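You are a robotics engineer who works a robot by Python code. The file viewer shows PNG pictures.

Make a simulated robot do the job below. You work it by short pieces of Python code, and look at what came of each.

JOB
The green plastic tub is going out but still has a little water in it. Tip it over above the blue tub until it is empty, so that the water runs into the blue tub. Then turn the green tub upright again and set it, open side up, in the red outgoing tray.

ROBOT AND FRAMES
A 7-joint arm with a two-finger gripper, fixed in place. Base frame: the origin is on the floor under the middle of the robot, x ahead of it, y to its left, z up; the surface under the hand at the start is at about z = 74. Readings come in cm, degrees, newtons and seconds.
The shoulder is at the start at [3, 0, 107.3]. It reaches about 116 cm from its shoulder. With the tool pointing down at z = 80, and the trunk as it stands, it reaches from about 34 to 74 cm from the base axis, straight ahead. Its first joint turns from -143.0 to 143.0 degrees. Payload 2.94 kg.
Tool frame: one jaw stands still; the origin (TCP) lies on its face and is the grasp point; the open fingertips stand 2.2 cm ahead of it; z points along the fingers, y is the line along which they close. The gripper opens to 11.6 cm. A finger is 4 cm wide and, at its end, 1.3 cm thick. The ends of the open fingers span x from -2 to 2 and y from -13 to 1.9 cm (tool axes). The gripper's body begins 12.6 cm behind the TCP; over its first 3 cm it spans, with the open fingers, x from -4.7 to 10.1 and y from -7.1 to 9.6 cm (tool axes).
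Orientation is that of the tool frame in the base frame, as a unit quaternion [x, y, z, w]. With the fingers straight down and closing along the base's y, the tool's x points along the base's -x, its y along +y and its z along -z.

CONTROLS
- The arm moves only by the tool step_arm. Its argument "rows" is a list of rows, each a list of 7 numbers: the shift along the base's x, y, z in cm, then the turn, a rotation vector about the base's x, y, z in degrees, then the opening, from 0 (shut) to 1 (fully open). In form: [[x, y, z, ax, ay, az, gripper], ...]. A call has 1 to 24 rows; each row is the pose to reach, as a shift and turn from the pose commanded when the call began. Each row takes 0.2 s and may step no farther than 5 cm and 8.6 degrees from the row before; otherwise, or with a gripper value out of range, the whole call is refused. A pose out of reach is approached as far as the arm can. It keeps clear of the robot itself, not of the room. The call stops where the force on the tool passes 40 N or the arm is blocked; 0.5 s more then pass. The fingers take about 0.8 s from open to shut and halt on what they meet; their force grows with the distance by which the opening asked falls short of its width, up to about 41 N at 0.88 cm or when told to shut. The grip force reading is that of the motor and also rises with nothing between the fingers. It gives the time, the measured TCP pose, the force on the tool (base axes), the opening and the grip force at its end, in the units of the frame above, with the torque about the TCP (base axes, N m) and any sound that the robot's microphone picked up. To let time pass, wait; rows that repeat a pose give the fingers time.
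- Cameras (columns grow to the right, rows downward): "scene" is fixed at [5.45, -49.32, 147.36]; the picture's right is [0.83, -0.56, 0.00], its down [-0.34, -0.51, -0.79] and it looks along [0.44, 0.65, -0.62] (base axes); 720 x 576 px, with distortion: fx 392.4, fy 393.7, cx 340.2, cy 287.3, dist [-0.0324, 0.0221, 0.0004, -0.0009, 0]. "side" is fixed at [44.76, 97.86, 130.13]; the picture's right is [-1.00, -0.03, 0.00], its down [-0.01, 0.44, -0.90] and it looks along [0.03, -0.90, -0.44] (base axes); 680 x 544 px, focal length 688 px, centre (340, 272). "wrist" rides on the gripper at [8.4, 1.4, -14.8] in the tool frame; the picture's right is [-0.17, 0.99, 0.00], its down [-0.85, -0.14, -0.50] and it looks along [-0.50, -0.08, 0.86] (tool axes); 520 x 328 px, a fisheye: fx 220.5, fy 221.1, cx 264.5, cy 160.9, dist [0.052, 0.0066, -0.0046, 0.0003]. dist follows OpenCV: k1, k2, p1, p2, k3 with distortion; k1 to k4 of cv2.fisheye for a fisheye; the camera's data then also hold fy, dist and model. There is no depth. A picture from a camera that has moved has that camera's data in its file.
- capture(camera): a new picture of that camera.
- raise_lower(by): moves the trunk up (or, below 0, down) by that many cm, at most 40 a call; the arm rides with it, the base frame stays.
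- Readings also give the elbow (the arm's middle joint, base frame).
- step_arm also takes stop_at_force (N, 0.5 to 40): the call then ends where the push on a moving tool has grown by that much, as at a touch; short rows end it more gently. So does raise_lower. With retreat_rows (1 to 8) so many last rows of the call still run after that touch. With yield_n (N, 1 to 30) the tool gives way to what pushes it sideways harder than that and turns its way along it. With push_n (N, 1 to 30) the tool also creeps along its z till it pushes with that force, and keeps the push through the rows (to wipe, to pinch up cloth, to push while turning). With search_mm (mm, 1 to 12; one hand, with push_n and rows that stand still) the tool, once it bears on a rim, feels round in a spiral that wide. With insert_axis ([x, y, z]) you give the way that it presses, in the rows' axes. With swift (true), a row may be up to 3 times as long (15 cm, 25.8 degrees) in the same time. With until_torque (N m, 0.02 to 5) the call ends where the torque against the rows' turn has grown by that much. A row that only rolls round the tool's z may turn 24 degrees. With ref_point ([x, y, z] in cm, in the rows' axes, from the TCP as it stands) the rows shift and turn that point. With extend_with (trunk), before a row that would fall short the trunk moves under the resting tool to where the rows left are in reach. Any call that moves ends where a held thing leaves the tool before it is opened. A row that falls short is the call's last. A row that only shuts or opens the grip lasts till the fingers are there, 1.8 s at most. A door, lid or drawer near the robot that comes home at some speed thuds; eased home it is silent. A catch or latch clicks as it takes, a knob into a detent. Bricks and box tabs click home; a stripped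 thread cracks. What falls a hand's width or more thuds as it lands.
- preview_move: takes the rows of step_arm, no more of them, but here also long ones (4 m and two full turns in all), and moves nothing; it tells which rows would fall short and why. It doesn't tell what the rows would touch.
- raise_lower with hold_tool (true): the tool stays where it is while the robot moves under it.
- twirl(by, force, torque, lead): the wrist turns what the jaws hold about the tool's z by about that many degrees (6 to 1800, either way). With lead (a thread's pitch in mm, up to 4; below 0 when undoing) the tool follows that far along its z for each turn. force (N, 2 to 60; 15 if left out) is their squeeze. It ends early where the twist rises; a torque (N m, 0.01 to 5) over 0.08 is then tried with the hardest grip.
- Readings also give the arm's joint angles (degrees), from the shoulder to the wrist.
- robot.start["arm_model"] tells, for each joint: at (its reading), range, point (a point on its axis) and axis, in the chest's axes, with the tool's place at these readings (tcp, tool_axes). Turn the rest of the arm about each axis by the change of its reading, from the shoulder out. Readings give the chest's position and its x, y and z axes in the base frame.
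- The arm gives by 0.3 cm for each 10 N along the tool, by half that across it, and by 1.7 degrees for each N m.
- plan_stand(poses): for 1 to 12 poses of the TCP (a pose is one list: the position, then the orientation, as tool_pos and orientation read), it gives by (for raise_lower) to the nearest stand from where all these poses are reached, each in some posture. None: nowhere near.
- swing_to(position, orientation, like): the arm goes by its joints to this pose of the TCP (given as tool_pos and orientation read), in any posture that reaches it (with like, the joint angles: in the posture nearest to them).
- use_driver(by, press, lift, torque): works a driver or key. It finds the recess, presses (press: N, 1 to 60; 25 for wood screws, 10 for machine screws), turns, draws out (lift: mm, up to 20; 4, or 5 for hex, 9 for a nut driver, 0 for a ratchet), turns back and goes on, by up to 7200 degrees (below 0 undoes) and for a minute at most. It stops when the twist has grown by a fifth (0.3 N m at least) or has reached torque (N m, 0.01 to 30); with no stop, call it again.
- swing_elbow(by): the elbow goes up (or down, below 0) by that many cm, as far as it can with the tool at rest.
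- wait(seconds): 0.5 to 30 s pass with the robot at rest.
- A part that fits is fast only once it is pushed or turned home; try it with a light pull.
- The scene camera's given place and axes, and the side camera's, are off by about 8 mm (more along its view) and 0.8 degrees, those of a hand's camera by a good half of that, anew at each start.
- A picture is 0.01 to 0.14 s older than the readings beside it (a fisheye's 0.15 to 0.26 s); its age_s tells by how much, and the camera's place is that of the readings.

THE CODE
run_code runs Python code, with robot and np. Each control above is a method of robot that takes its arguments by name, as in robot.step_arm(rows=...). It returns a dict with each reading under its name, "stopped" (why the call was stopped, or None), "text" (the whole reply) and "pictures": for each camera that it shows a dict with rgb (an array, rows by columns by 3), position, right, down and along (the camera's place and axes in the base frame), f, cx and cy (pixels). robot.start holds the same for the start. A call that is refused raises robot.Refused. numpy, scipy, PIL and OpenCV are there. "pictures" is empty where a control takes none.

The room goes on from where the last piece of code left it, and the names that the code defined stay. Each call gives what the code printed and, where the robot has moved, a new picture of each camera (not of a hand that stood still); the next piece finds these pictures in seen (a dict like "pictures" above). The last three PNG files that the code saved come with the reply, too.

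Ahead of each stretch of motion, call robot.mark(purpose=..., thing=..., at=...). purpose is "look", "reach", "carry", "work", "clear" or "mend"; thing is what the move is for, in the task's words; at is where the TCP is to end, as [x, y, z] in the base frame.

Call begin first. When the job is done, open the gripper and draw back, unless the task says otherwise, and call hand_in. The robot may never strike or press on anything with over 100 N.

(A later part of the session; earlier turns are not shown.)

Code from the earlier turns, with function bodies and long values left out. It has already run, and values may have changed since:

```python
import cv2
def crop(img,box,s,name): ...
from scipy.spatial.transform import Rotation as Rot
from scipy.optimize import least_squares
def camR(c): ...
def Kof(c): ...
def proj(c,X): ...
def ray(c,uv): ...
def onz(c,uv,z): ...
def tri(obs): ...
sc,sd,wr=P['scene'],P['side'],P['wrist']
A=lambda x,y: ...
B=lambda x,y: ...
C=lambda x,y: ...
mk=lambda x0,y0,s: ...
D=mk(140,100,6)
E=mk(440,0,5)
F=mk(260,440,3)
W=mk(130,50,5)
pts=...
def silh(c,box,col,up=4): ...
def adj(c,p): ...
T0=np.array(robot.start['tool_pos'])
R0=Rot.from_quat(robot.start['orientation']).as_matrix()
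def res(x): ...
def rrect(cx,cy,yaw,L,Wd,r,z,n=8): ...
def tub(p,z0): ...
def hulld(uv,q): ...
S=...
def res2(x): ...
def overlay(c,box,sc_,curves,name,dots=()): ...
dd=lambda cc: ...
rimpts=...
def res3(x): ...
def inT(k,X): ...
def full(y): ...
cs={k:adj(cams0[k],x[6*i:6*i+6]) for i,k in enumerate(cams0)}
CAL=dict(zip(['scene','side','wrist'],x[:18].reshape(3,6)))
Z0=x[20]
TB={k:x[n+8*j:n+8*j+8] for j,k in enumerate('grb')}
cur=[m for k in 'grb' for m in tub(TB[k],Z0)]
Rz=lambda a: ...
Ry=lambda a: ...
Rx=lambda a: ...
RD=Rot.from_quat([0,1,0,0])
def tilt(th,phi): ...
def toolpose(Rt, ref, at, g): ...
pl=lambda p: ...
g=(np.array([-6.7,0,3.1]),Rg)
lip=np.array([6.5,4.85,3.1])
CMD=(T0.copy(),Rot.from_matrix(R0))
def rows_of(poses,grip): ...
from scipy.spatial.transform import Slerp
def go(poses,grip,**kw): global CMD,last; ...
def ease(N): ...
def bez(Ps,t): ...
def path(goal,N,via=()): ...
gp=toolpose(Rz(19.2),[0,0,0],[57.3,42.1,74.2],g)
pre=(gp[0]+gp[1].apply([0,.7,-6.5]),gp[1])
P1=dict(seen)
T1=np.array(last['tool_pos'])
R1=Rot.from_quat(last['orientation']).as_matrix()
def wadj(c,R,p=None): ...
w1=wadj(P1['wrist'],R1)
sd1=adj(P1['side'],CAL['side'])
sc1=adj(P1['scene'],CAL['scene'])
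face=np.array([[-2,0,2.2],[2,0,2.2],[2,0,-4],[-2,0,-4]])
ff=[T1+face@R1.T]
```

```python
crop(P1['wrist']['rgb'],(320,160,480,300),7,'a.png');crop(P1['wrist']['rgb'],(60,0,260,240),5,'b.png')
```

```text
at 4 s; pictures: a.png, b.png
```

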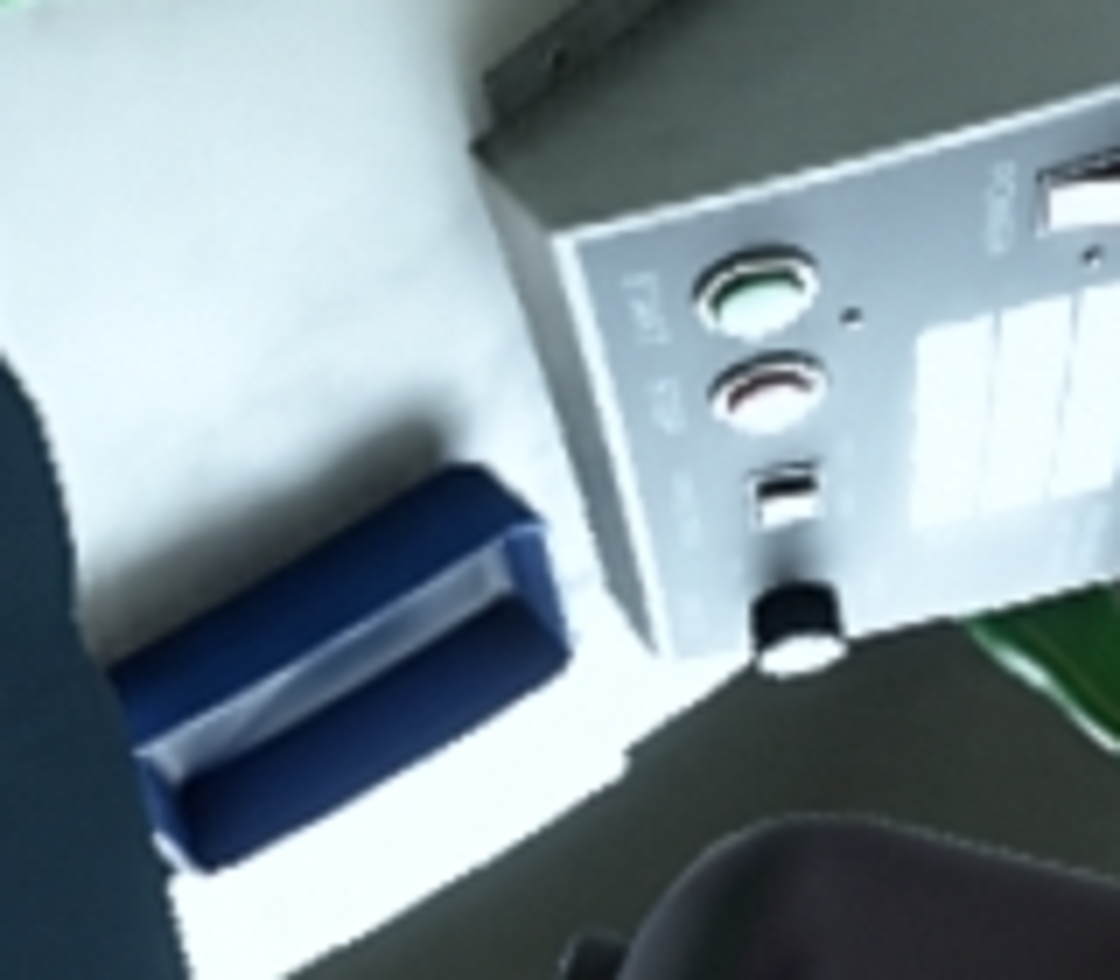

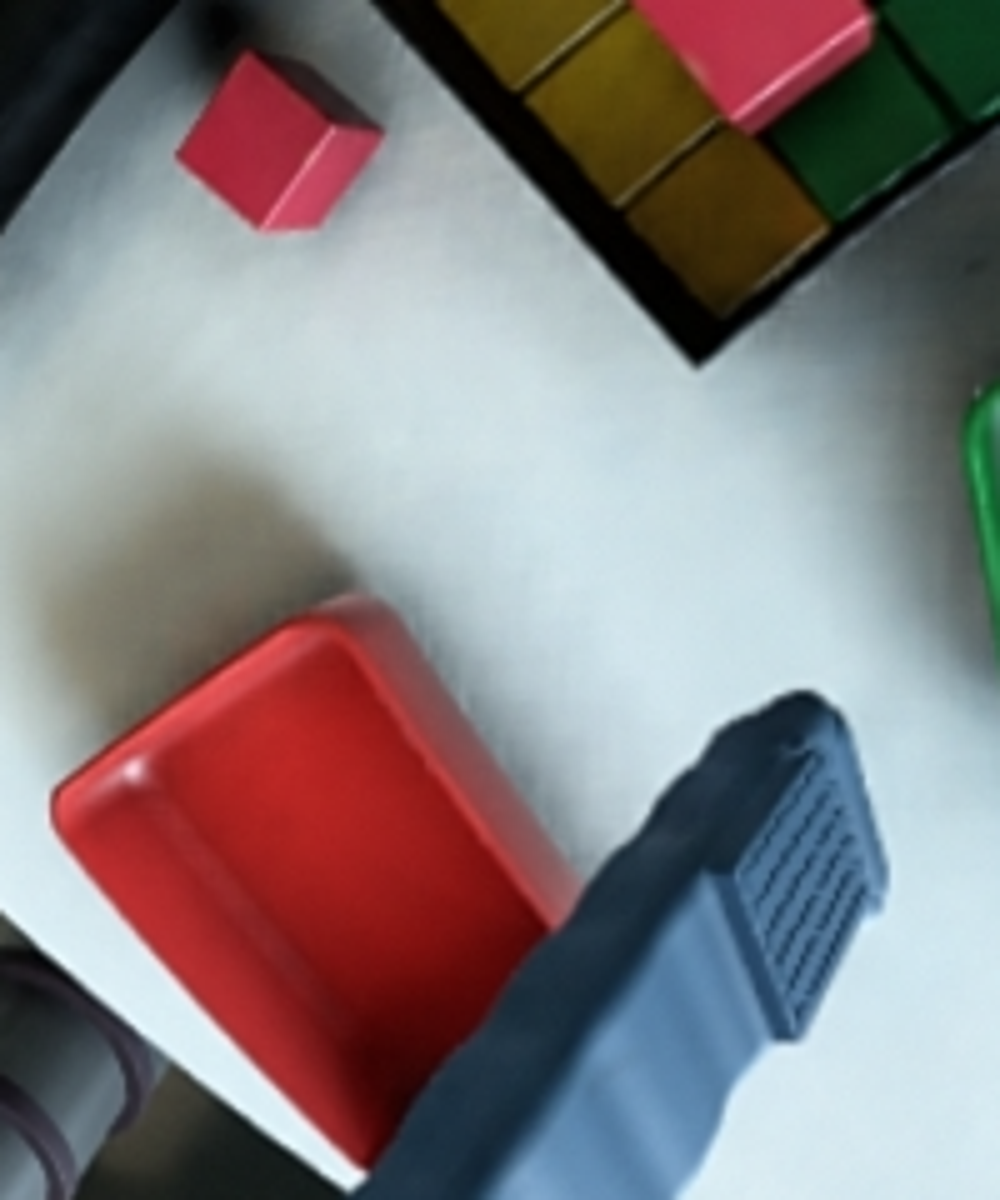

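```python
J=mk(320,160,7);K=mk(60,0,5);L_=mk(250,330,7);M_=mk(260,220,10);N_=mk(180,45,6)
pts['gbtn']['w1']=J(760,314);pts['rbtn']['w1']=J(771,412);pts['panel']['w1']=J(557,234);pts['bb3']['w1']=K(698,368);pts['nb1']['w1']=J(626,772)
pts['cube']={'sd':F(556,266),'w1':K(262,231),'wr':W(841,238)}
pts['pbot']={'sd':C(471,741),'w1':J(470,148)}
pts['led']={'sd':C(167,552),'w1':J(852,316)}
pts['rc'].pop('sc')
names=list(pts)
# fingertip points in the tool frame: (camera, pose, uv)
POSE={0:(T0,R0),1:(T1,R1)}
tip={'p':[('sd',1,L_(320,831)),('sc',1,M_(378,439)),('sc',0,D(446,634)),('w1',1,N_(529,498))],
     'm':[('sc',1,M_(457,477)),('sd',0,E(279,1140))]}
q=silh(P1['wrist'],(240,50,395,175),'g');q=q[hulld(q,q)>-1.2];q=q[~((q[:,0]<304)&(q[:,1]>155))];S['g']=S['g'][:2]+[('w1',q[::10])]
q=silh(P1['wrist'],(60,110,185,240),'r');q=q[hulld(q,q)>-1];q=q[(q[:,0]-175)*54+(q[:,1]-180)*43<-250];S['r']=S['r'][:3]+[('w1',q[::8])]
S['b']=S['b'][:3]+[('w1',np.array([J(130,655),J(250,588),J(350,527),J(430,474),J(465,461),J(515,497),J(559,590),J(570,650),J(500,703),J(400,766),J(300,824),J(230,864),J(200,872)]))]
rimpts['b']=rimpts['b'][:1]+[('w1',np.array([J(170,737),J(300,659),J(420,584),J(490,540)]))]
WV={'wr':(wr,R0),'w1':(P1['wrist'],R1)}
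def getc(x):
    c={'sc':adj(sc,x[:6]),'sd':adj(sd,x[6:12])}
    for i,(k,(cc,R)) in enumerate(WV.items()): c[k]=adj(wadj(cc,R,x[12:18]),x[18+6*i:24+6*i])
    return c
def dense(M,k=6):
    o=[]
    for a,b in zip(M,np.roll(M,-1,0)):
        m=k if np.linalg.norm(a-b)>2 else 1
        o+=[a+(b-a)*t/m for t in range(m)]
    return np.array(o)
def fit():
    global CAL,TB,Z0,cs,cur,XP,TIP
    nc=18+6*len(WV);c0=getc(np.r_[CAL['scene'],CAL['side'],CAL['wrist'],np.zeros(nc-18)])
    X0=np.array([tri([(c0[k],v) for k,v in pts[n_].items()])[0] for n_ in names]);nb=sum(len(S[k]) for k in S)
    def f(x):
        c=getc(x);r=list(x[:nc]/np.array([.6]*12+[.35]*3+[.4]*3+[.08,.08,.08,.15,.15,.15]*len(WV)))
        z0,a,ty,tz=x[nc:nc+4];tb=x[nc+4:nc+18];bias=x[nc+18:nc+18+nb];X=x[nc+18+nb:].reshape(-1,3)
        r+=[(z0-74)/.5,(a-1.9)/.3,ty/.05,(tz-2.2)/.3]+[(X[names.index(k),2]-z0)/.15 for k in('tcorner','wcb','pbot')]
        for k in c:
            ii=[i for i,n_ in enumerate(names) if k in pts[n_]]
            if ii: r+=list(((proj(c[k],X[ii])-np.array([pts[names[i]][k] for i in ii]))/.5).ravel())
        for k,sg in(('p',1),('m',-1)):
            for cc,i,uv in tip[k]: r+=list((proj(c[cc],POSE[i][0]+POSE[i][1]@[sg*a,ty,tz])[0]-uv)/.8)
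        b=0
        for j,k in enumerate('grb'):
            top,bot=map(dense,tub(np.r_[tb[3*j:3*j+3],tb[9:]],z0));M=np.vstack([top,bot])
            for cc,q in S[k]: r+=list((hulld(proj(c[cc],M),q)-bias[b])/(.5*np.sqrt(len(q)/10)));b+=1
            for cc,q in rimpts[k]: r+=list(hulld(proj(c[cc],top),q)/.7)
        return np.r_[r,bias/.4]
    x0=np.r_[CAL['scene'],CAL['side'],CAL['wrist'],np.zeros(nc-18),Z0,1.8,0,2.2,TB['g'][:3],TB['r'][:3],TB['b'],np.zeros(nb),X0.ravel()]
    so=least_squares(f,x0,max_nfev=15);x=so.x
    CAL=dict(zip(['scene','side','wrist'],x[:18].reshape(3,6)));Z0=x[nc];TIP=x[nc+1:nc+4];tb=x[nc+4:nc+18]
    TB={k:np.r_[tb[3*j:3*j+3],tb[9:]] for j,k in enumerate('grb')};cs=getc(x);XP=dict(zip(names,x[nc+18+nb:].reshape(-1,3)))
    cur=[dense(m) for k in 'grb' for m in tub(TB[k],Z0)]
    sg=np.sqrt(np.diag(np.linalg.pinv(so.jac.T@so.jac)))
    print(so.status,so.cost,CAL,x[18:nc],'\nZ0',Z0,'tip',TIP,'\n',TB,'\nbias',x[nc+18:nc+18+nb],'\nsig',sg[nc:nc+18])
fit()
overlay(cs['w1'],(60,45,420,300),4,cur,'a.png',dd('w1'));overlay(cs['sd'],(50,300,510,544),3,cur,'b.png')
for nm,a,b in[('pad rear +x',N_(160,778),L_(622,520)),('pad rear -x',N_(238,978),L_(562,414)),('pad front +x',N_(252,626),L_(548,704)),('ridge -x',N_(344,790),L_(472,605)),('tip +x',N_(262,566),L_(556,772))]:
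    X,e=tri([(cs['w1'],a),(cs['sd'],b)]);print(nm,(X-T1)@R1,np.round(e,2))
for z in(.2,.4,.6,.8): print(z,inT('g',onz(cs['sd'],[B(200,452),B(350,420),B(520,385)],Z0+z))[:,1],inT('g',onz(cs['w1'],[N_(750,603),N_(1040,546)],Z0+z))[:,1],inT('g',onz(cs['w1'],[N_(1100,300)],Z0+z))[:,0])
```

```text
2 91.81788891058233 {'scene': array([-0.42, -0.3 ,  0.14,  1.32, -0.91, -0.14]), 'side': array([-0.49, -0.32, -0.33, -0.24,  0.33,  0.01]), 'wrist': array([ 0.2 , -0.45, -0.39, -0.19, -0.34,  0.12])} [-0.02 -0.    0.04 -0.09 -0.04 -0.1  -0.   -0.03 -0.06 -0.   -0.06  0.11] 
Z0 74.37173985817076 tip [1.7  0.03 2.05] 
 {'g': array([57.15, 42.11, 19.18, 13.86, 10.31,  3.1 ,  0.55,  1.21]), 'r': array([ 36.14,  31.01, -57.55,  13.86,  10.31,   3.1 ,   0.55,   1.21]), 'b': array([77.42, 15.44, 43.52, 13.86, 10.31,  3.1 ,  0.55,  1.21])} 
bias [-0.13 -0.06  0.35 -0.15  0.52 -0.15 -0.92  0.64  0.07 -0.05 -0.44] 
sig [0.22 0.06 0.05 0.19 0.08 0.08 0.33 0.07 0.09 0.35 0.16 0.16 0.5  0.06
 0.05 0.06 0.05 0.08]
pad rear +x [ 1.33 -4.04 -3.08] [0.04 0.04]
pad rear -x [-1.62 -4.02 -2.97] [0.03 0.03]
pad front +x [ 1.34 -3.47  0.2 ] [0.07 0.07]
ridge -x [-1.31 -2.97  0.29] [0. 0.]
tip +x [ 1.74 -3.51  1.17] [0.04 0.04]
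0.2 [-4.62 -4.68 -4.68] [-4.56 -4.62] [6.42]
0.4 [-4.4  -4.45 -4.46] [-4.45 -4.51] [6.3]
0.6 [-4.18 -4.23 -4.24] [-4.34 -4.41] [6.17]
0.8 [-3.96 -4.01 -4.02] [-4.24 -4.3 ] [6.05]
at 4 s; pictures: a.png, b.png
```

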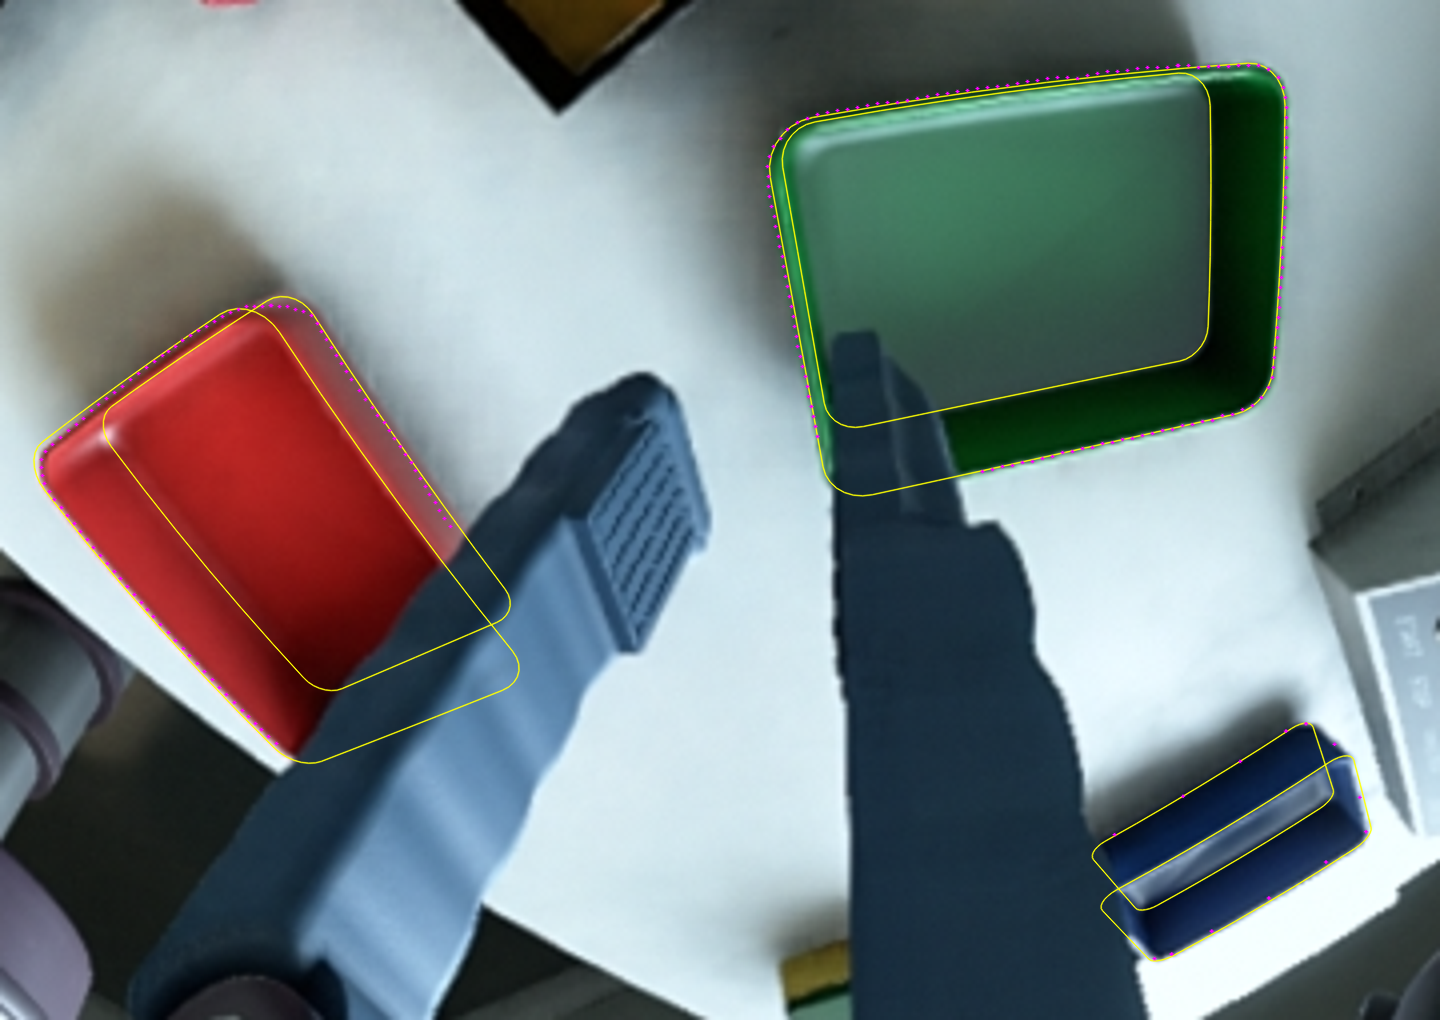

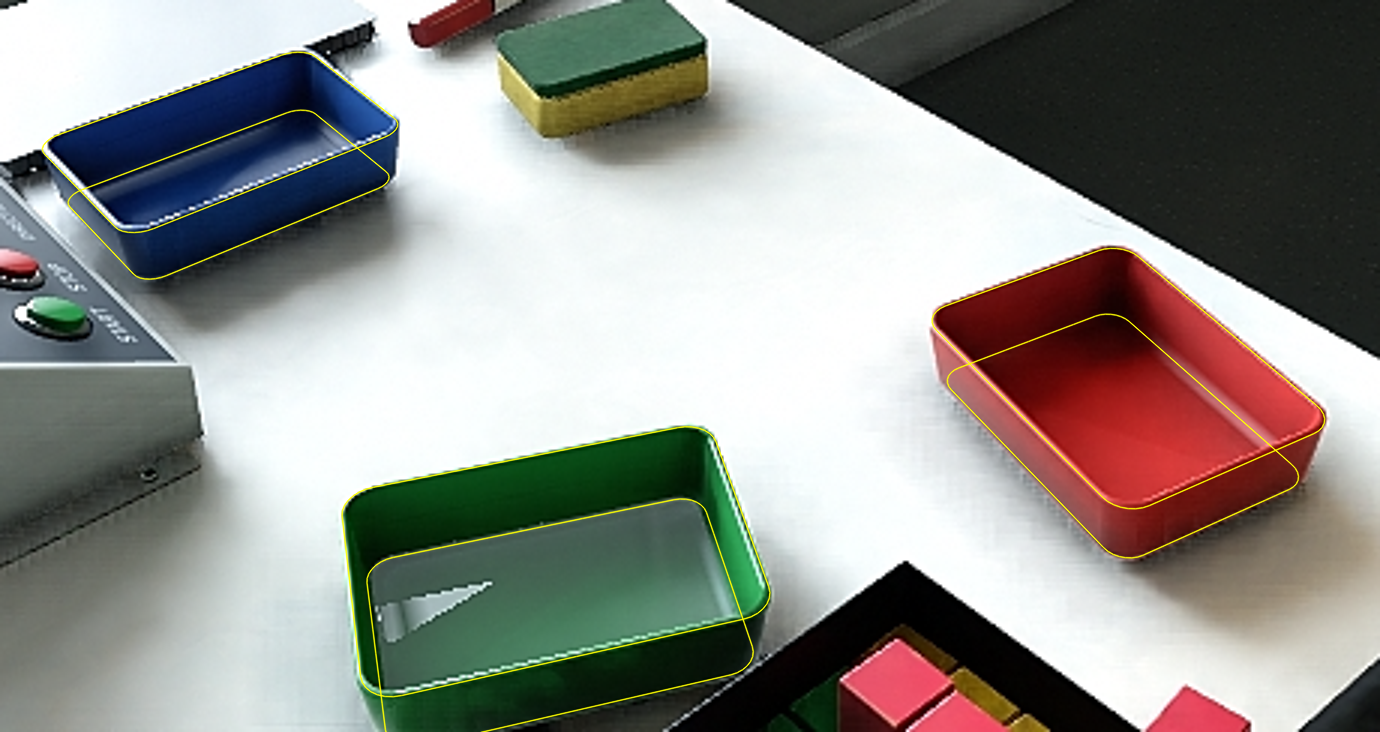

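```python
Rg=Ry(-8)*Rz(-90)*RD
g=(np.array([-6.55,0,2.78]),Rg)
gp=toolpose(Rz(TB['g'][2]),[0,0,0],[*TB['g'][:2],Z0],g)
off=np.array(last['tool_pos'])-CMD[0]
goal=(gp[0]-off,Rz(-.2)*gp[1]);print(gp[0])
robot.mark(purpose='reach',thing='green plastic tub',at=list(map(float,gp[0])))
go(path(goal,9,[goal[0]+goal[1].apply([0,.6,-1.5])]),np.linspace(.24,.16,9),stop_at_force=5)
def snap():
    global Tn,Rn
    Tn=np.array(last['tool_pos']);Rn=Rot.from_quat(last['orientation']).as_matrix()
    raw={k:robot.capture(camera=k)['pictures'][k] for k in('scene','side','wrist')}
    return raw,adj(raw['scene'],CAL['scene']),adj(raw['side'],CAL['side']),wadj(raw['wrist'],Rn)
P2,a_,b_,c_=snap();T2,R2=Tn,Rn
overlay(c_,(190,60,430,230),5,cur,'a.png');overlay(b_,(150,400,370,544),5,cur,'b.png')
```

```text
[50.97 39.96 77.15]
clock: 7.6
tool_pos: [50.99, 39.98, 77.42]
orientation: [0.579, 0.812, 0.057, 0.043]
contact_force: [0.1, -0.5, -0.2]
wrist_torque: [0.03, 0.0, 0.0]
width: 2.01
gripper_force: 0.0
joint angles: [-27.3, 24.0, -12.5, 17.2, 5.4, 10.2, 118.2]
elbow: [37.19, 30.38, 126.35]
joints allow a turn about the tool's z of: [50.0, -300.0]
trunk travel left (down, up): [-25.1, 23.9]
chest position: [0.25, 0.18, 115.66]
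chest axes: [[1.0, 0.0, -0.0018], [0.0, 1.0, -0.0017], [0.0018, 0.0017, 1.0]]
err [ 0.07 -0.17  0.1 ] [-0.15 -0.25  0.02]
at 8 s; pictures: scene, wrist, side, a.png, b.png
```

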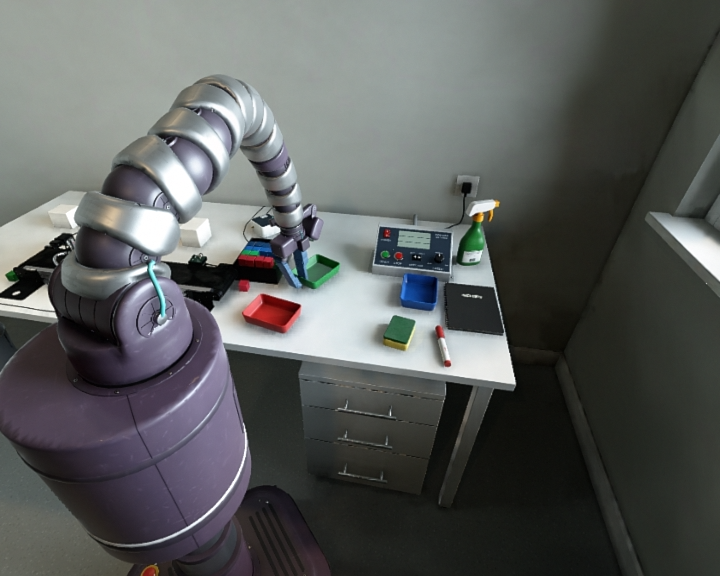

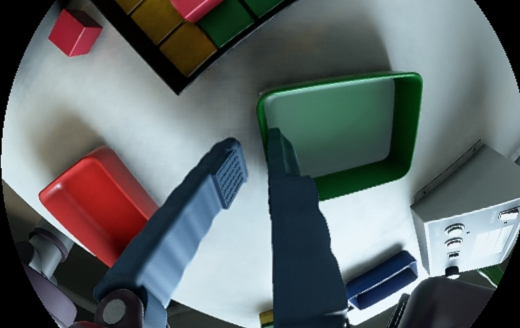

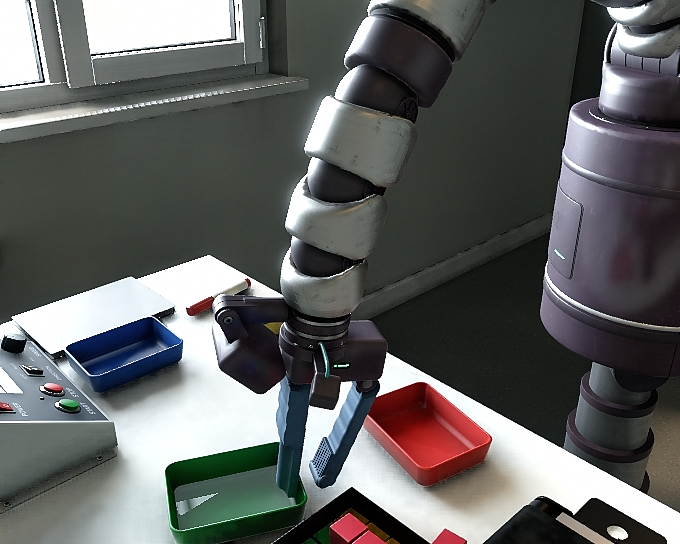

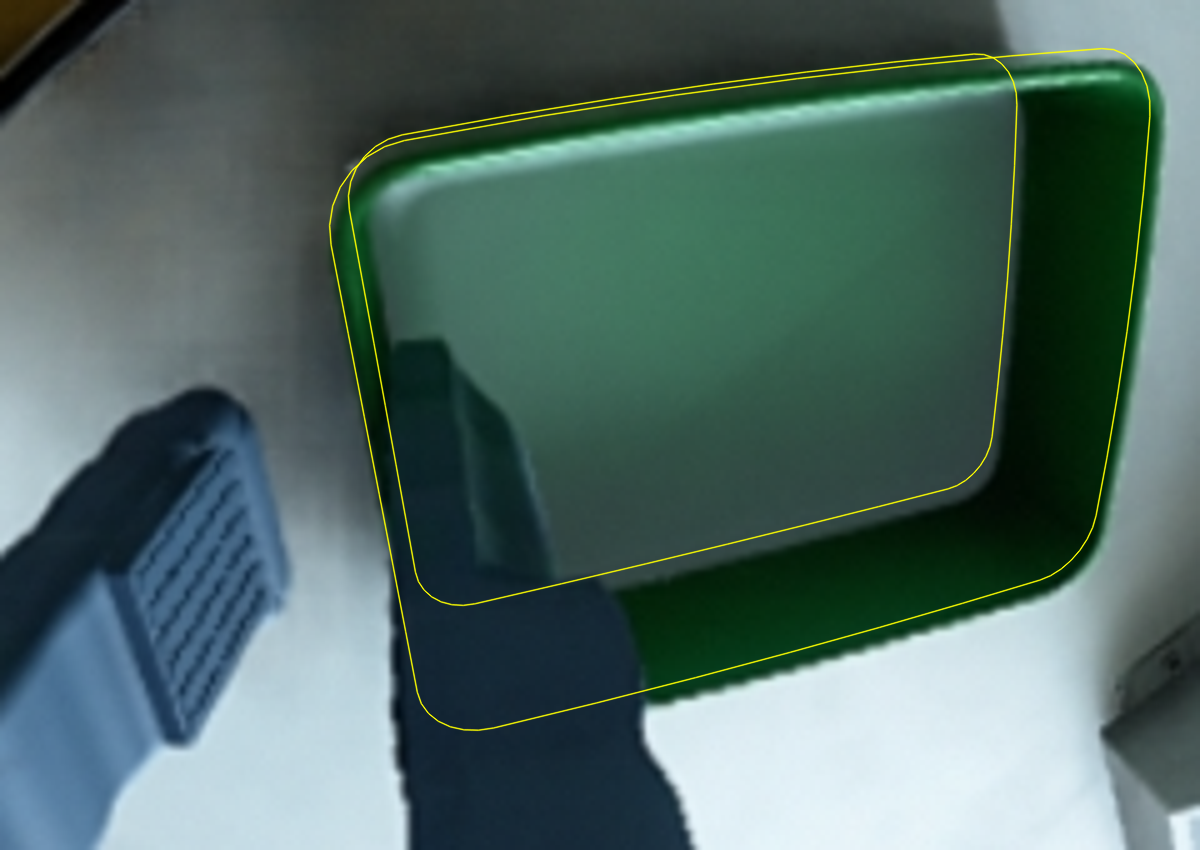

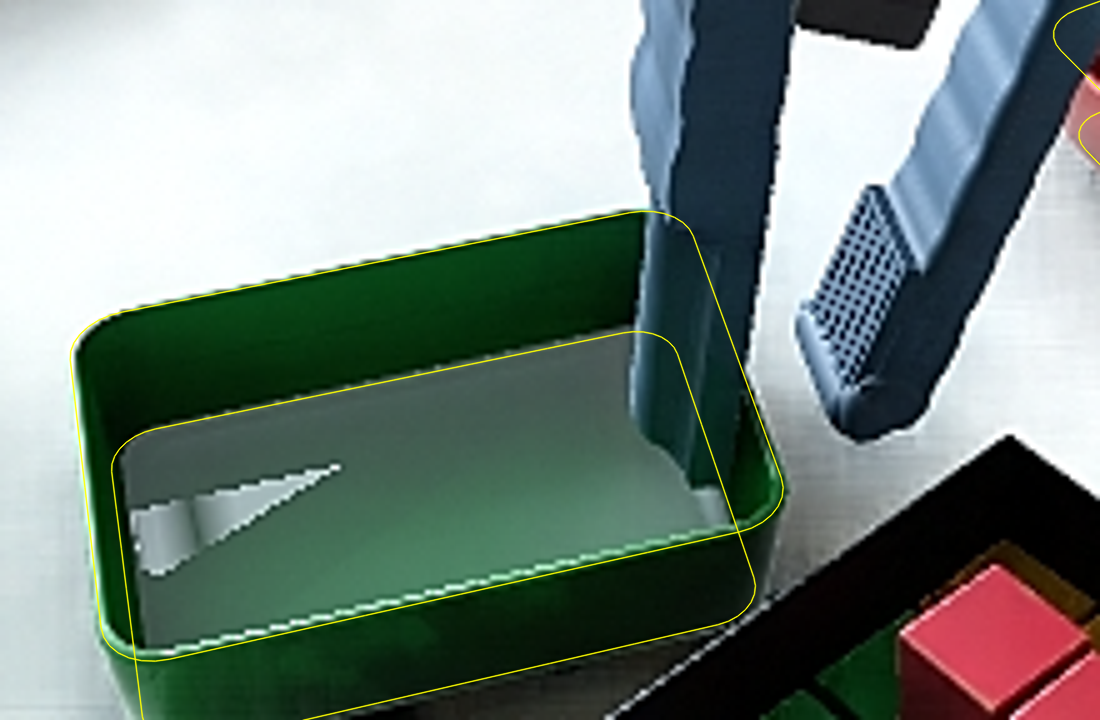

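```python
def tool_from(c):
    Rc=camR(c).T@(camR(P1['wrist'])@R1); return c['position']-Rc@(R1.T@(P1['wrist']['position']-T1)),Rc
for c in(wr,P1['wrist'],P2['wrist'],seen['wrist']):
    t,R=tool_from(c);print(t,Rot.from_matrix(R).as_quat().round(3).tolist())
print(robot.capture(camera='wrist')['text'])
O_=mk(150,400,5)
print(proj(b_,T2+R2@TIP),O_(735,486))
print(proj(c_,XP['bb3']),proj(c_,XP['pbot']),mk(190,60,5)(1102,735))
print(np.abs(P2['side']['rgb'][440:540,160:260].astype(float)-sd['rgb'][440:540,160:260]).mean(),cv2.phaseCorrelate(P2['side']['rgb'][430:544,150:270,0].astype(float),sd['rgb'][430:544,150:270,0].astype(float)))
```

```text
[ 30.79  40.68 108.62] [-0.0, 1.0, -0.002, -0.001]
[50.77 39.62 83.66] [0.576, 0.814, 0.06, 0.043]
[51.04 39.82 77.48] [0.579, 0.812, 0.057, 0.045]
[51.04 39.82 77.48] [0.579, 0.812, 0.057, 0.045]
taken
[[294.21 496.64]] (296.6, 496.8)
[[177.76  91.54]] [[408.7  203.66]] (410.0, 206.6)
5.872633333333333 ((-0.5823204433528772, 0.012539239926084633), 0.9329840130108)
at 8 s; pictures: none, as the robot has not moved
```

```python
goal=(CMD[0]+CMD[1].apply([0,0,.25]),CMD[1])
go([goal]*3,[.11,.05,0])
P3,a_,b_,c_=snap();T3,R3=Tn,Rn
overlay(c_,(190,60,430,230),5,cur,'a.png');overlay(b_,(150,400,370,544),5,cur,'b.png')
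```

```text
clock: 9.1
tool_pos: [51.03, 39.95, 77.24]
orientation: [0.579, 0.813, 0.054, 0.043]
contact_force: [-0.4, 0.3, 0.2]
mean force: [-0.05, -0.12, -0.1]
wrist_torque: [0.01, 0.04, 0.01]
width: 0.29
gripper_force: 37.7
joint angles: [-27.1, 24.2, -12.5, 17.0, 5.0, 10.4, 118.5]
elbow: [37.11, 29.98, 126.36]
joints allow a turn about the tool's z of: [50.0, -300.0]
trunk travel left (down, up): [-25.1, 23.9]
chest position: [0.26, 0.18, 115.66]
chest axes: [[1.0, 0.0, -0.0019], [0.0, 1.0, -0.0017], [0.0019, 0.0017, 1.0]]
err [ 0.08 -0.21  0.16] [-0.43 -0.04  0.08]
at 10 s; pictures: scene, wrist, side, a.png, b.png
```

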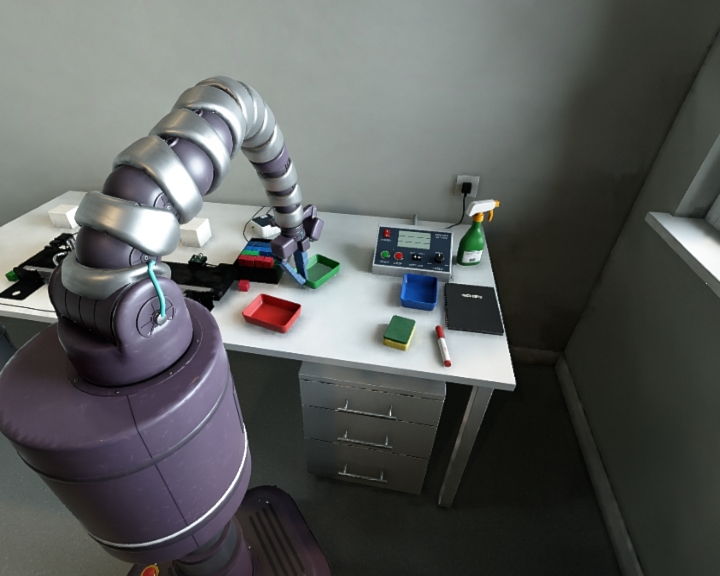

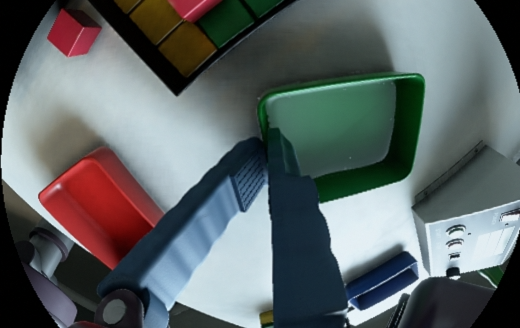

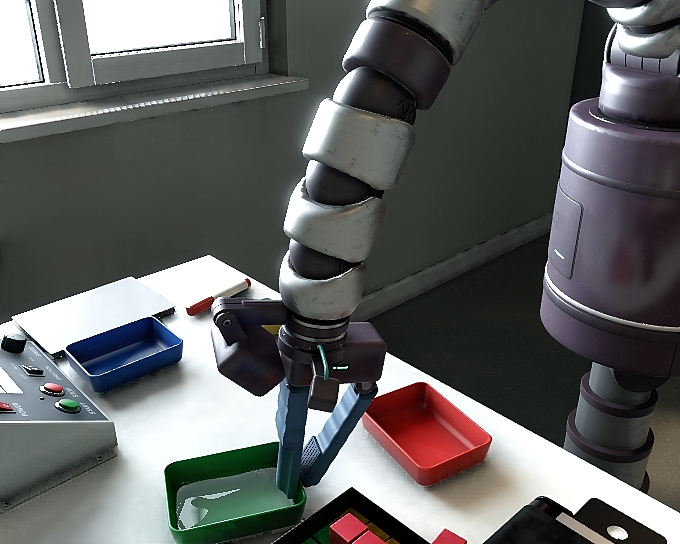

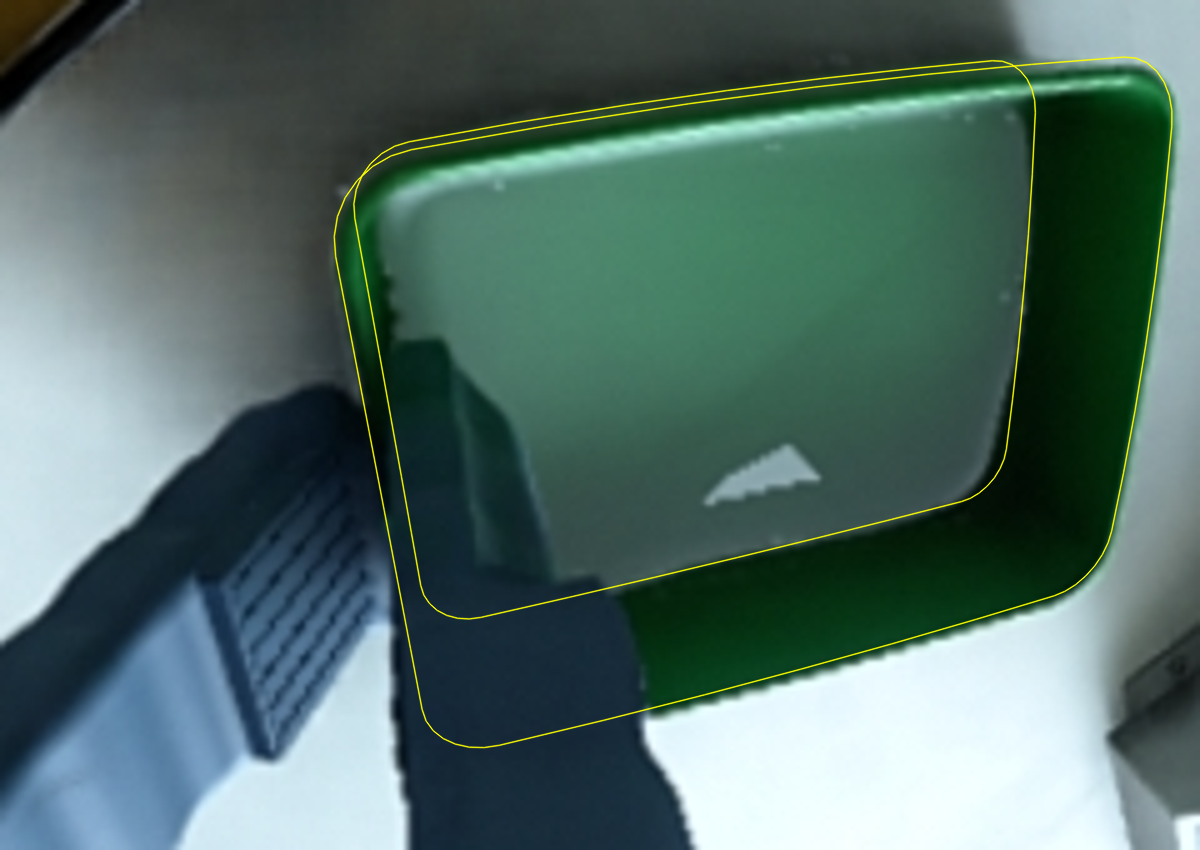

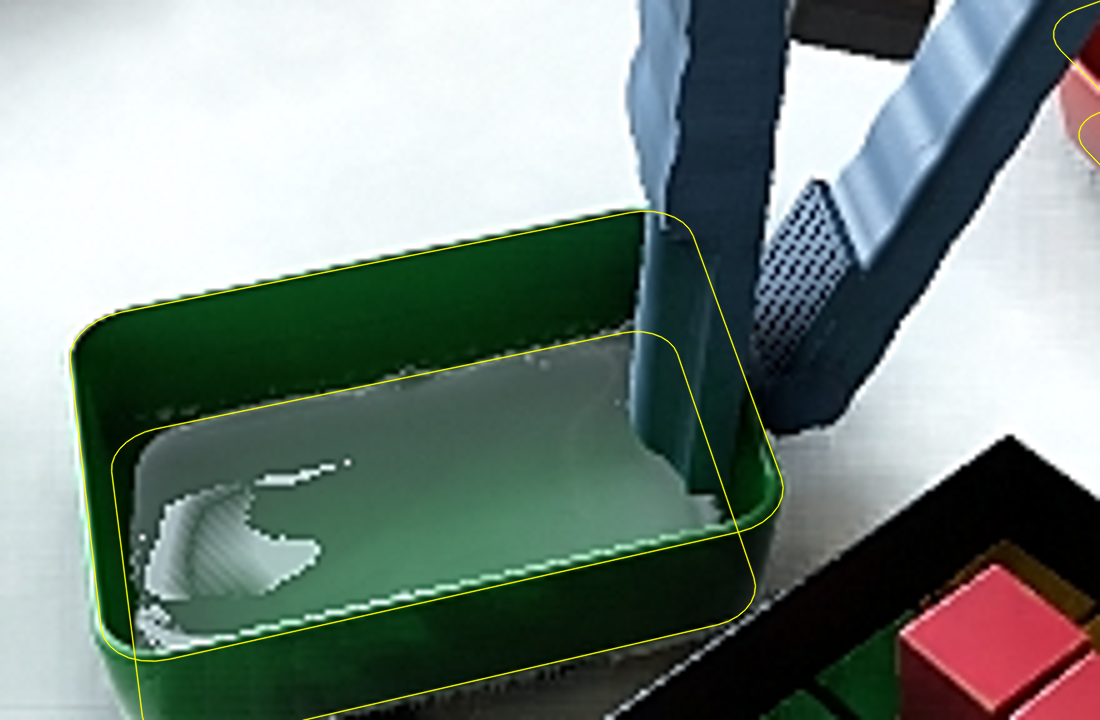

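```python
g=(inT('g',T3)-[.07,0,0],Rg);print(g[0])
goal=toolpose(Rz(22),[0,0,0],[57.8,39,79.6],g)
robot.mark(purpose='carry',thing='green plastic tub',at=list(map(float,goal[0])))
go(path(goal,9,[CMD[0]+[0,0,4]]),0)
P4,a_,b_,c_=snap();T4,R4=Tn,Rn
TUB=[dense(m) for m in tub(np.r_[0,0,0,TB['g'][3:]],0)]
def held(T,R,g_=None):
    g_=g_ or g; Rt=R@g_[1].inv().as_matrix(); return [T+(m-g_[0])@Rt.T for m in TUB]
overlay(c_,(190,60,440,230),5,held(Tn,Rn),'a.png');overlay(b_,(150,340,370,520),5,held(Tn,Rn),'b.png')
```

```text
[-6.57 -0.03  2.87]
clock: 12.5
tool_pos: [51.68, 36.29, 82.45]
orientation: [0.557, 0.828, 0.057, 0.041]
contact_force: [0.4, 0.7, -0.8]
wrist_torque: [-0.04, 0.06, -0.03]
width: 0.29
gripper_force: 37.5
joint angles: [-28.8, 21.0, -8.9, 19.9, 9.5, 9.8, 105.3]
elbow: [37.21, 27.76, 131.34]
joints allow a turn about the tool's z of: [70.0, -280.0]
trunk travel left (down, up): [-25.1, 23.9]
chest position: [0.25, 0.17, 115.66]
chest axes: [[1.0, 0.0, -0.0018], [0.0, 1.0, -0.0016], [0.0018, 0.0016, 1.0]]
err [-0.05 -0.22 -0.02] [-0.22 -0.14  0.12]
at 13 s; pictures: scene, wrist, side, a.png, b.png
```

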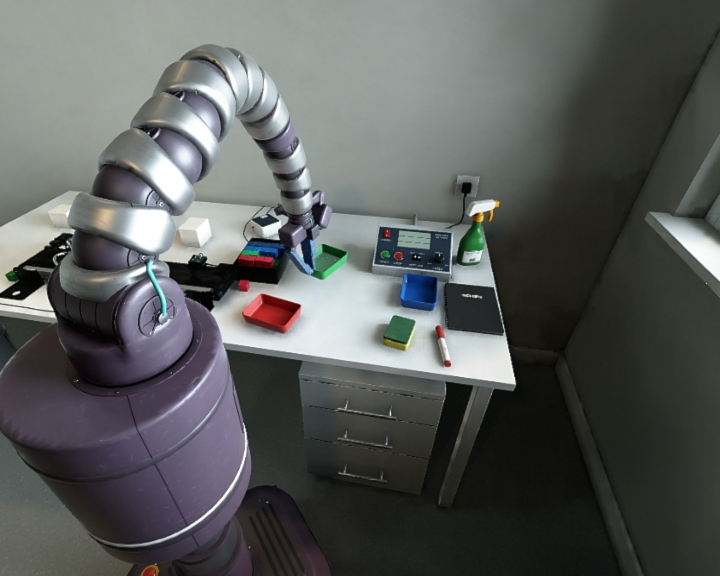

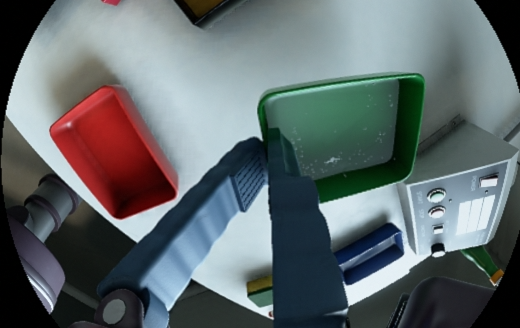

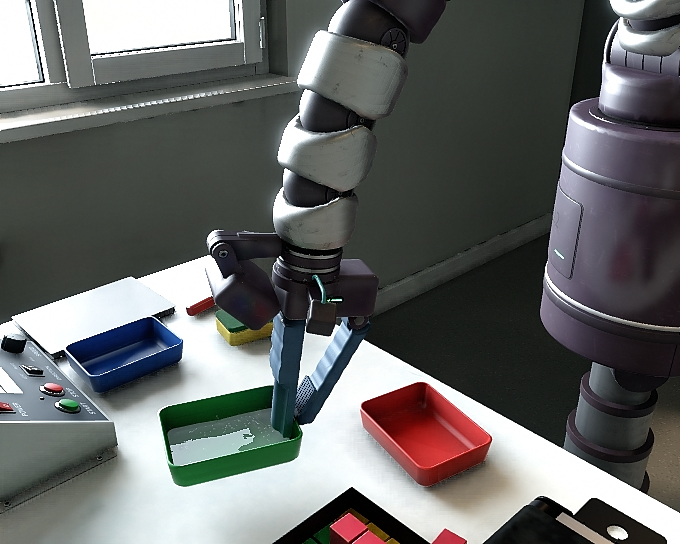

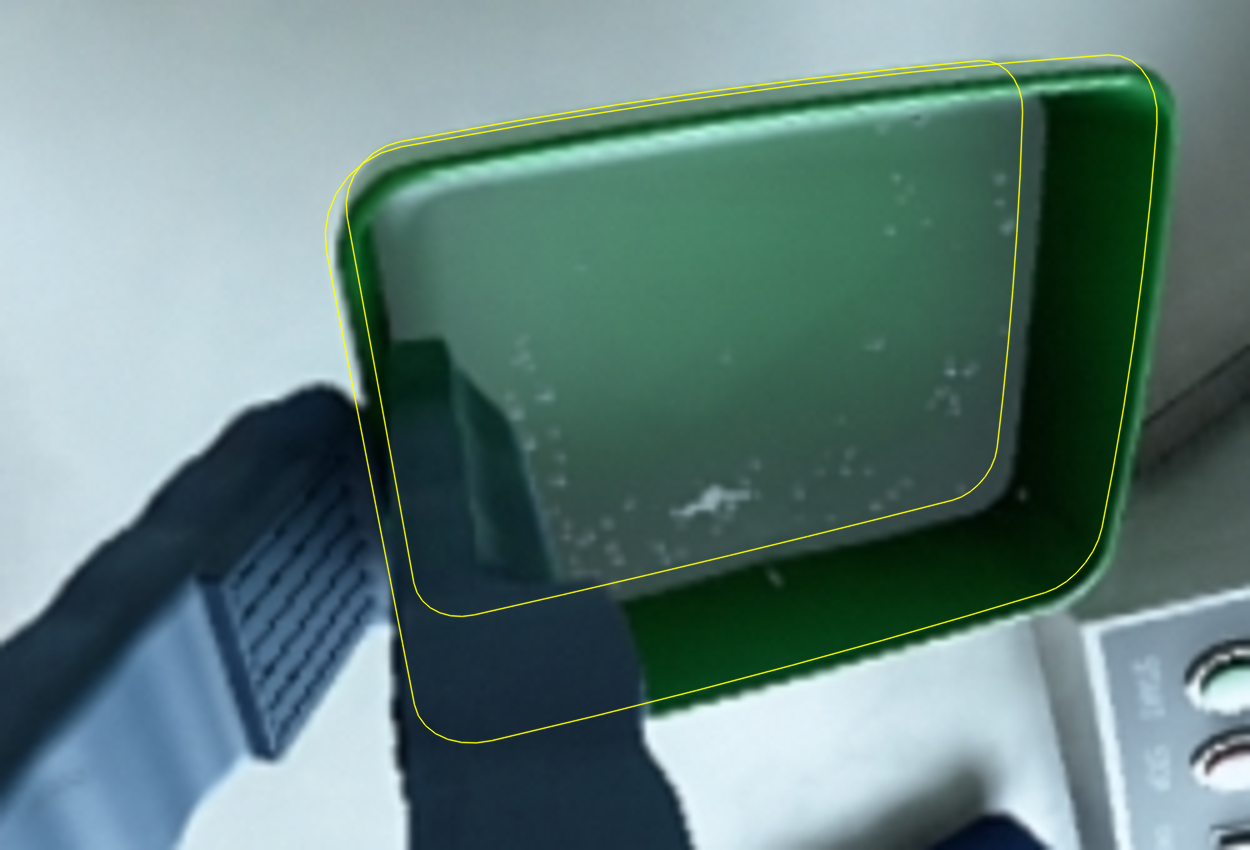

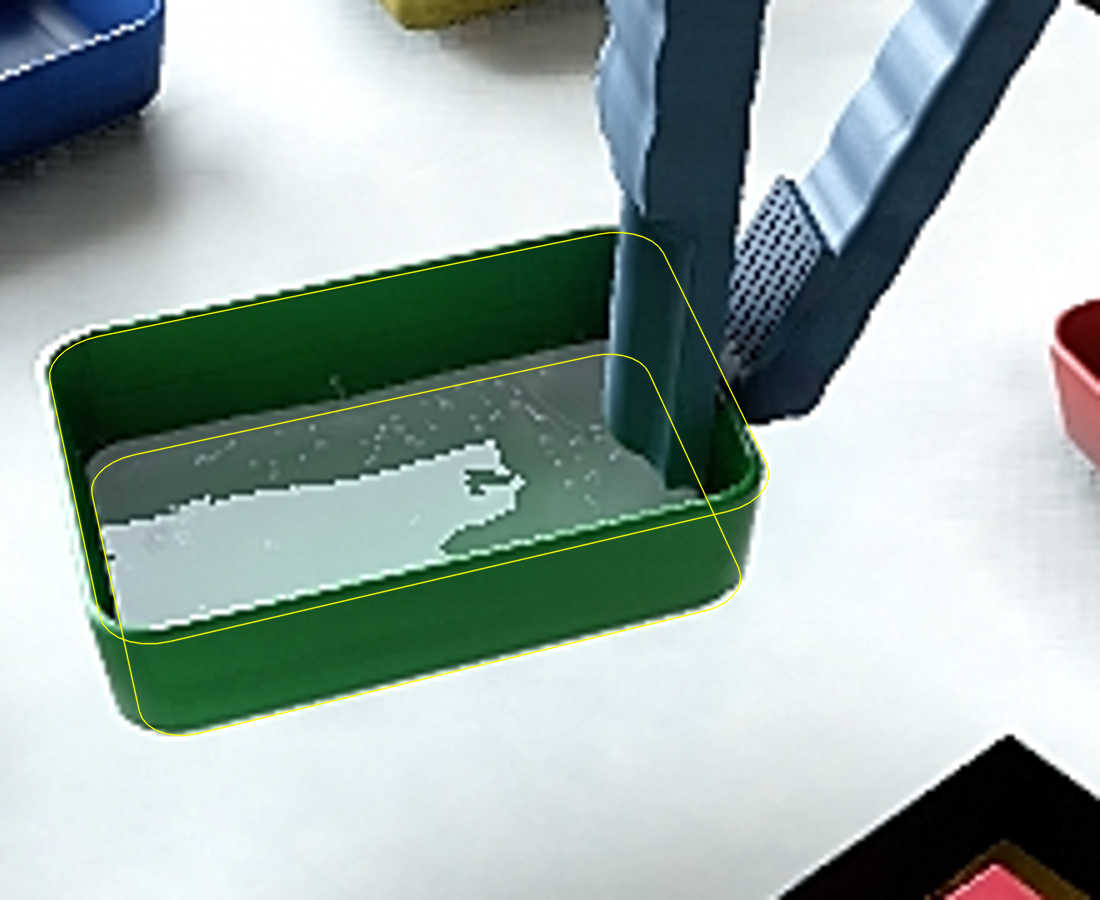

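```python
g=(np.array([-6.72,.1,2.8]),Rg)
for uv in[(207,237),(207,275),(225,305),(255,330)]:
    d=ray(b_,uv)[0]@R4;o=(b_['position']-T4)@R4;print(uv,[o+d*(xx-o[0])/d[0] for xx in(-3,0,3)])
import itertools
body=np.array(list(itertools.product((-4,4),(4,13),(-12.6,-22)))+list(itertools.product((6,11),(-1,4),(-12.6,-18)))+list(itertools.product((-4.7,4.7),(-7,4.7),(-12.6,-30))))
lip=np.array([6.55,4.85,3.1]);PHI=58
bc=np.array([*TB['b'][:2],0]);ub=Rz(TB['b'][2]).apply([0,1,0]);vb=Rz(TB['b'][2]).apply([1,0,0])
from scipy.interpolate import PchipInterpolator as PI
lz=PI([0,15,30,50,75,90,108],[82.7,81.9,81.2,80.3,79.5,79.5,81.2])
def pour(th):
    at=bc+ub*np.interp(th,[0,30,100],[-1,-1,0])-vb*.3+[0,0,float(lz(th))]
    return toolpose(Rz(55+14*th/105)*tilt(th,PHI),lip,at,g)
for th in(0,10,15,20,30,40,50,60,75,90,100,108):
    p=pour(th);Hh=np.vstack(held(p[0],p[1].as_matrix()));Bd=p[0]+p[1].apply(body)
    q=(Bd-XP['panel'])@Rz(45).as_matrix() # x: into the box, y: left of it
    top=np.clip(q[:,0],0,14)*.5
    dist=np.linalg.norm(np.c_[np.maximum(-q[:,0],0),np.maximum(q[:,1],0),np.maximum(q[:,2]-top,0)],axis=1).min()
    print(th,p[0],'tub low',Hh[:,2].min().round(1),'body low',Bd[Bd[:,2].argmin()],'to box',dist.round(1))
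ps=[pour(t) for t in(8,20,35,50,65,80,95,106,80,50)]+[toolpose(Rz(85),[0,0,0],[60,18,83],g),toolpose(Rz(122.4),[0,0,0],[36.1,31,80],g),toolpose(Rz(122.4),[0,0,0],[36.1,31,75.5],g)]
print(robot.preview_move(rows=rows_of(ps,0))['text'])
```

```text
(207, 237) [array([ -3.  ,   9.71, -19.67]), array([  0.  ,  10.34, -20.89]), array([  3.  ,  10.96, -22.1 ])]
(207, 275) [array([ -3.  ,   9.45, -15.58]), array([  0.  ,  10.09, -16.99]), array([  3.  ,  10.73, -18.4 ])]
(225, 305) [array([ -3.  ,   7.38, -12.11]), array([  0.  ,   8.12, -13.69]), array([  3.  ,   8.86, -15.27])]
(255, 330) [array([-3.  ,  3.91, -8.96]), array([  0.  ,   4.81, -10.69]), array([  3.  ,   5.72, -12.42])]
0 [74.17  0.92 82.4 ] tub low 79.7 body low [73.04 -8.89 93.9 ] to box 21.5
10 [74.44  0.94 83.78] tub low 79.3 body low [62.93  6.6  94.56] to box 21.3
15 [74.52  1.07 84.47] tub low 79.2 body low [65.22 11.64 94.35] to box 20.8
20 [74.56  1.27 85.16] tub low 79.1 body low [64.79 12.46 93.82] to box 20.2
30 [74.52  1.88 86.47] tub low 79.0 body low [63.91 13.99 92.51] to box 18.8
40 [74.21  2.84 87.61] tub low 78.9 body low [62.94 15.42 90.85] to box 17.2
50 [73.73  4.02 88.58] tub low 78.9 body low [62.01 16.6  88.92] to box 15.4
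60 [73.09  5.36 89.31] tub low 79.0 body low [61.18 17.5  86.74] to box 13.4
75 [71.84  7.58 90.11] tub low 79.4 body low [60.18 18.26 83.34] to box 10.8
90 [70.31  9.88 90.56] tub low 79.5 body low [59.6  18.28 80.06] to box 9.2
100 [69.2  11.37 91.08] tub low 80.1 body low [55.81 21.82 77.94] to box 9.0
108 [68.36 12.42 91.81] tub low 81.2 body low [61.27 31.9  76.35] to box 8.6
every row is in reach
at 13 s; pictures: scene, wrist, side
```

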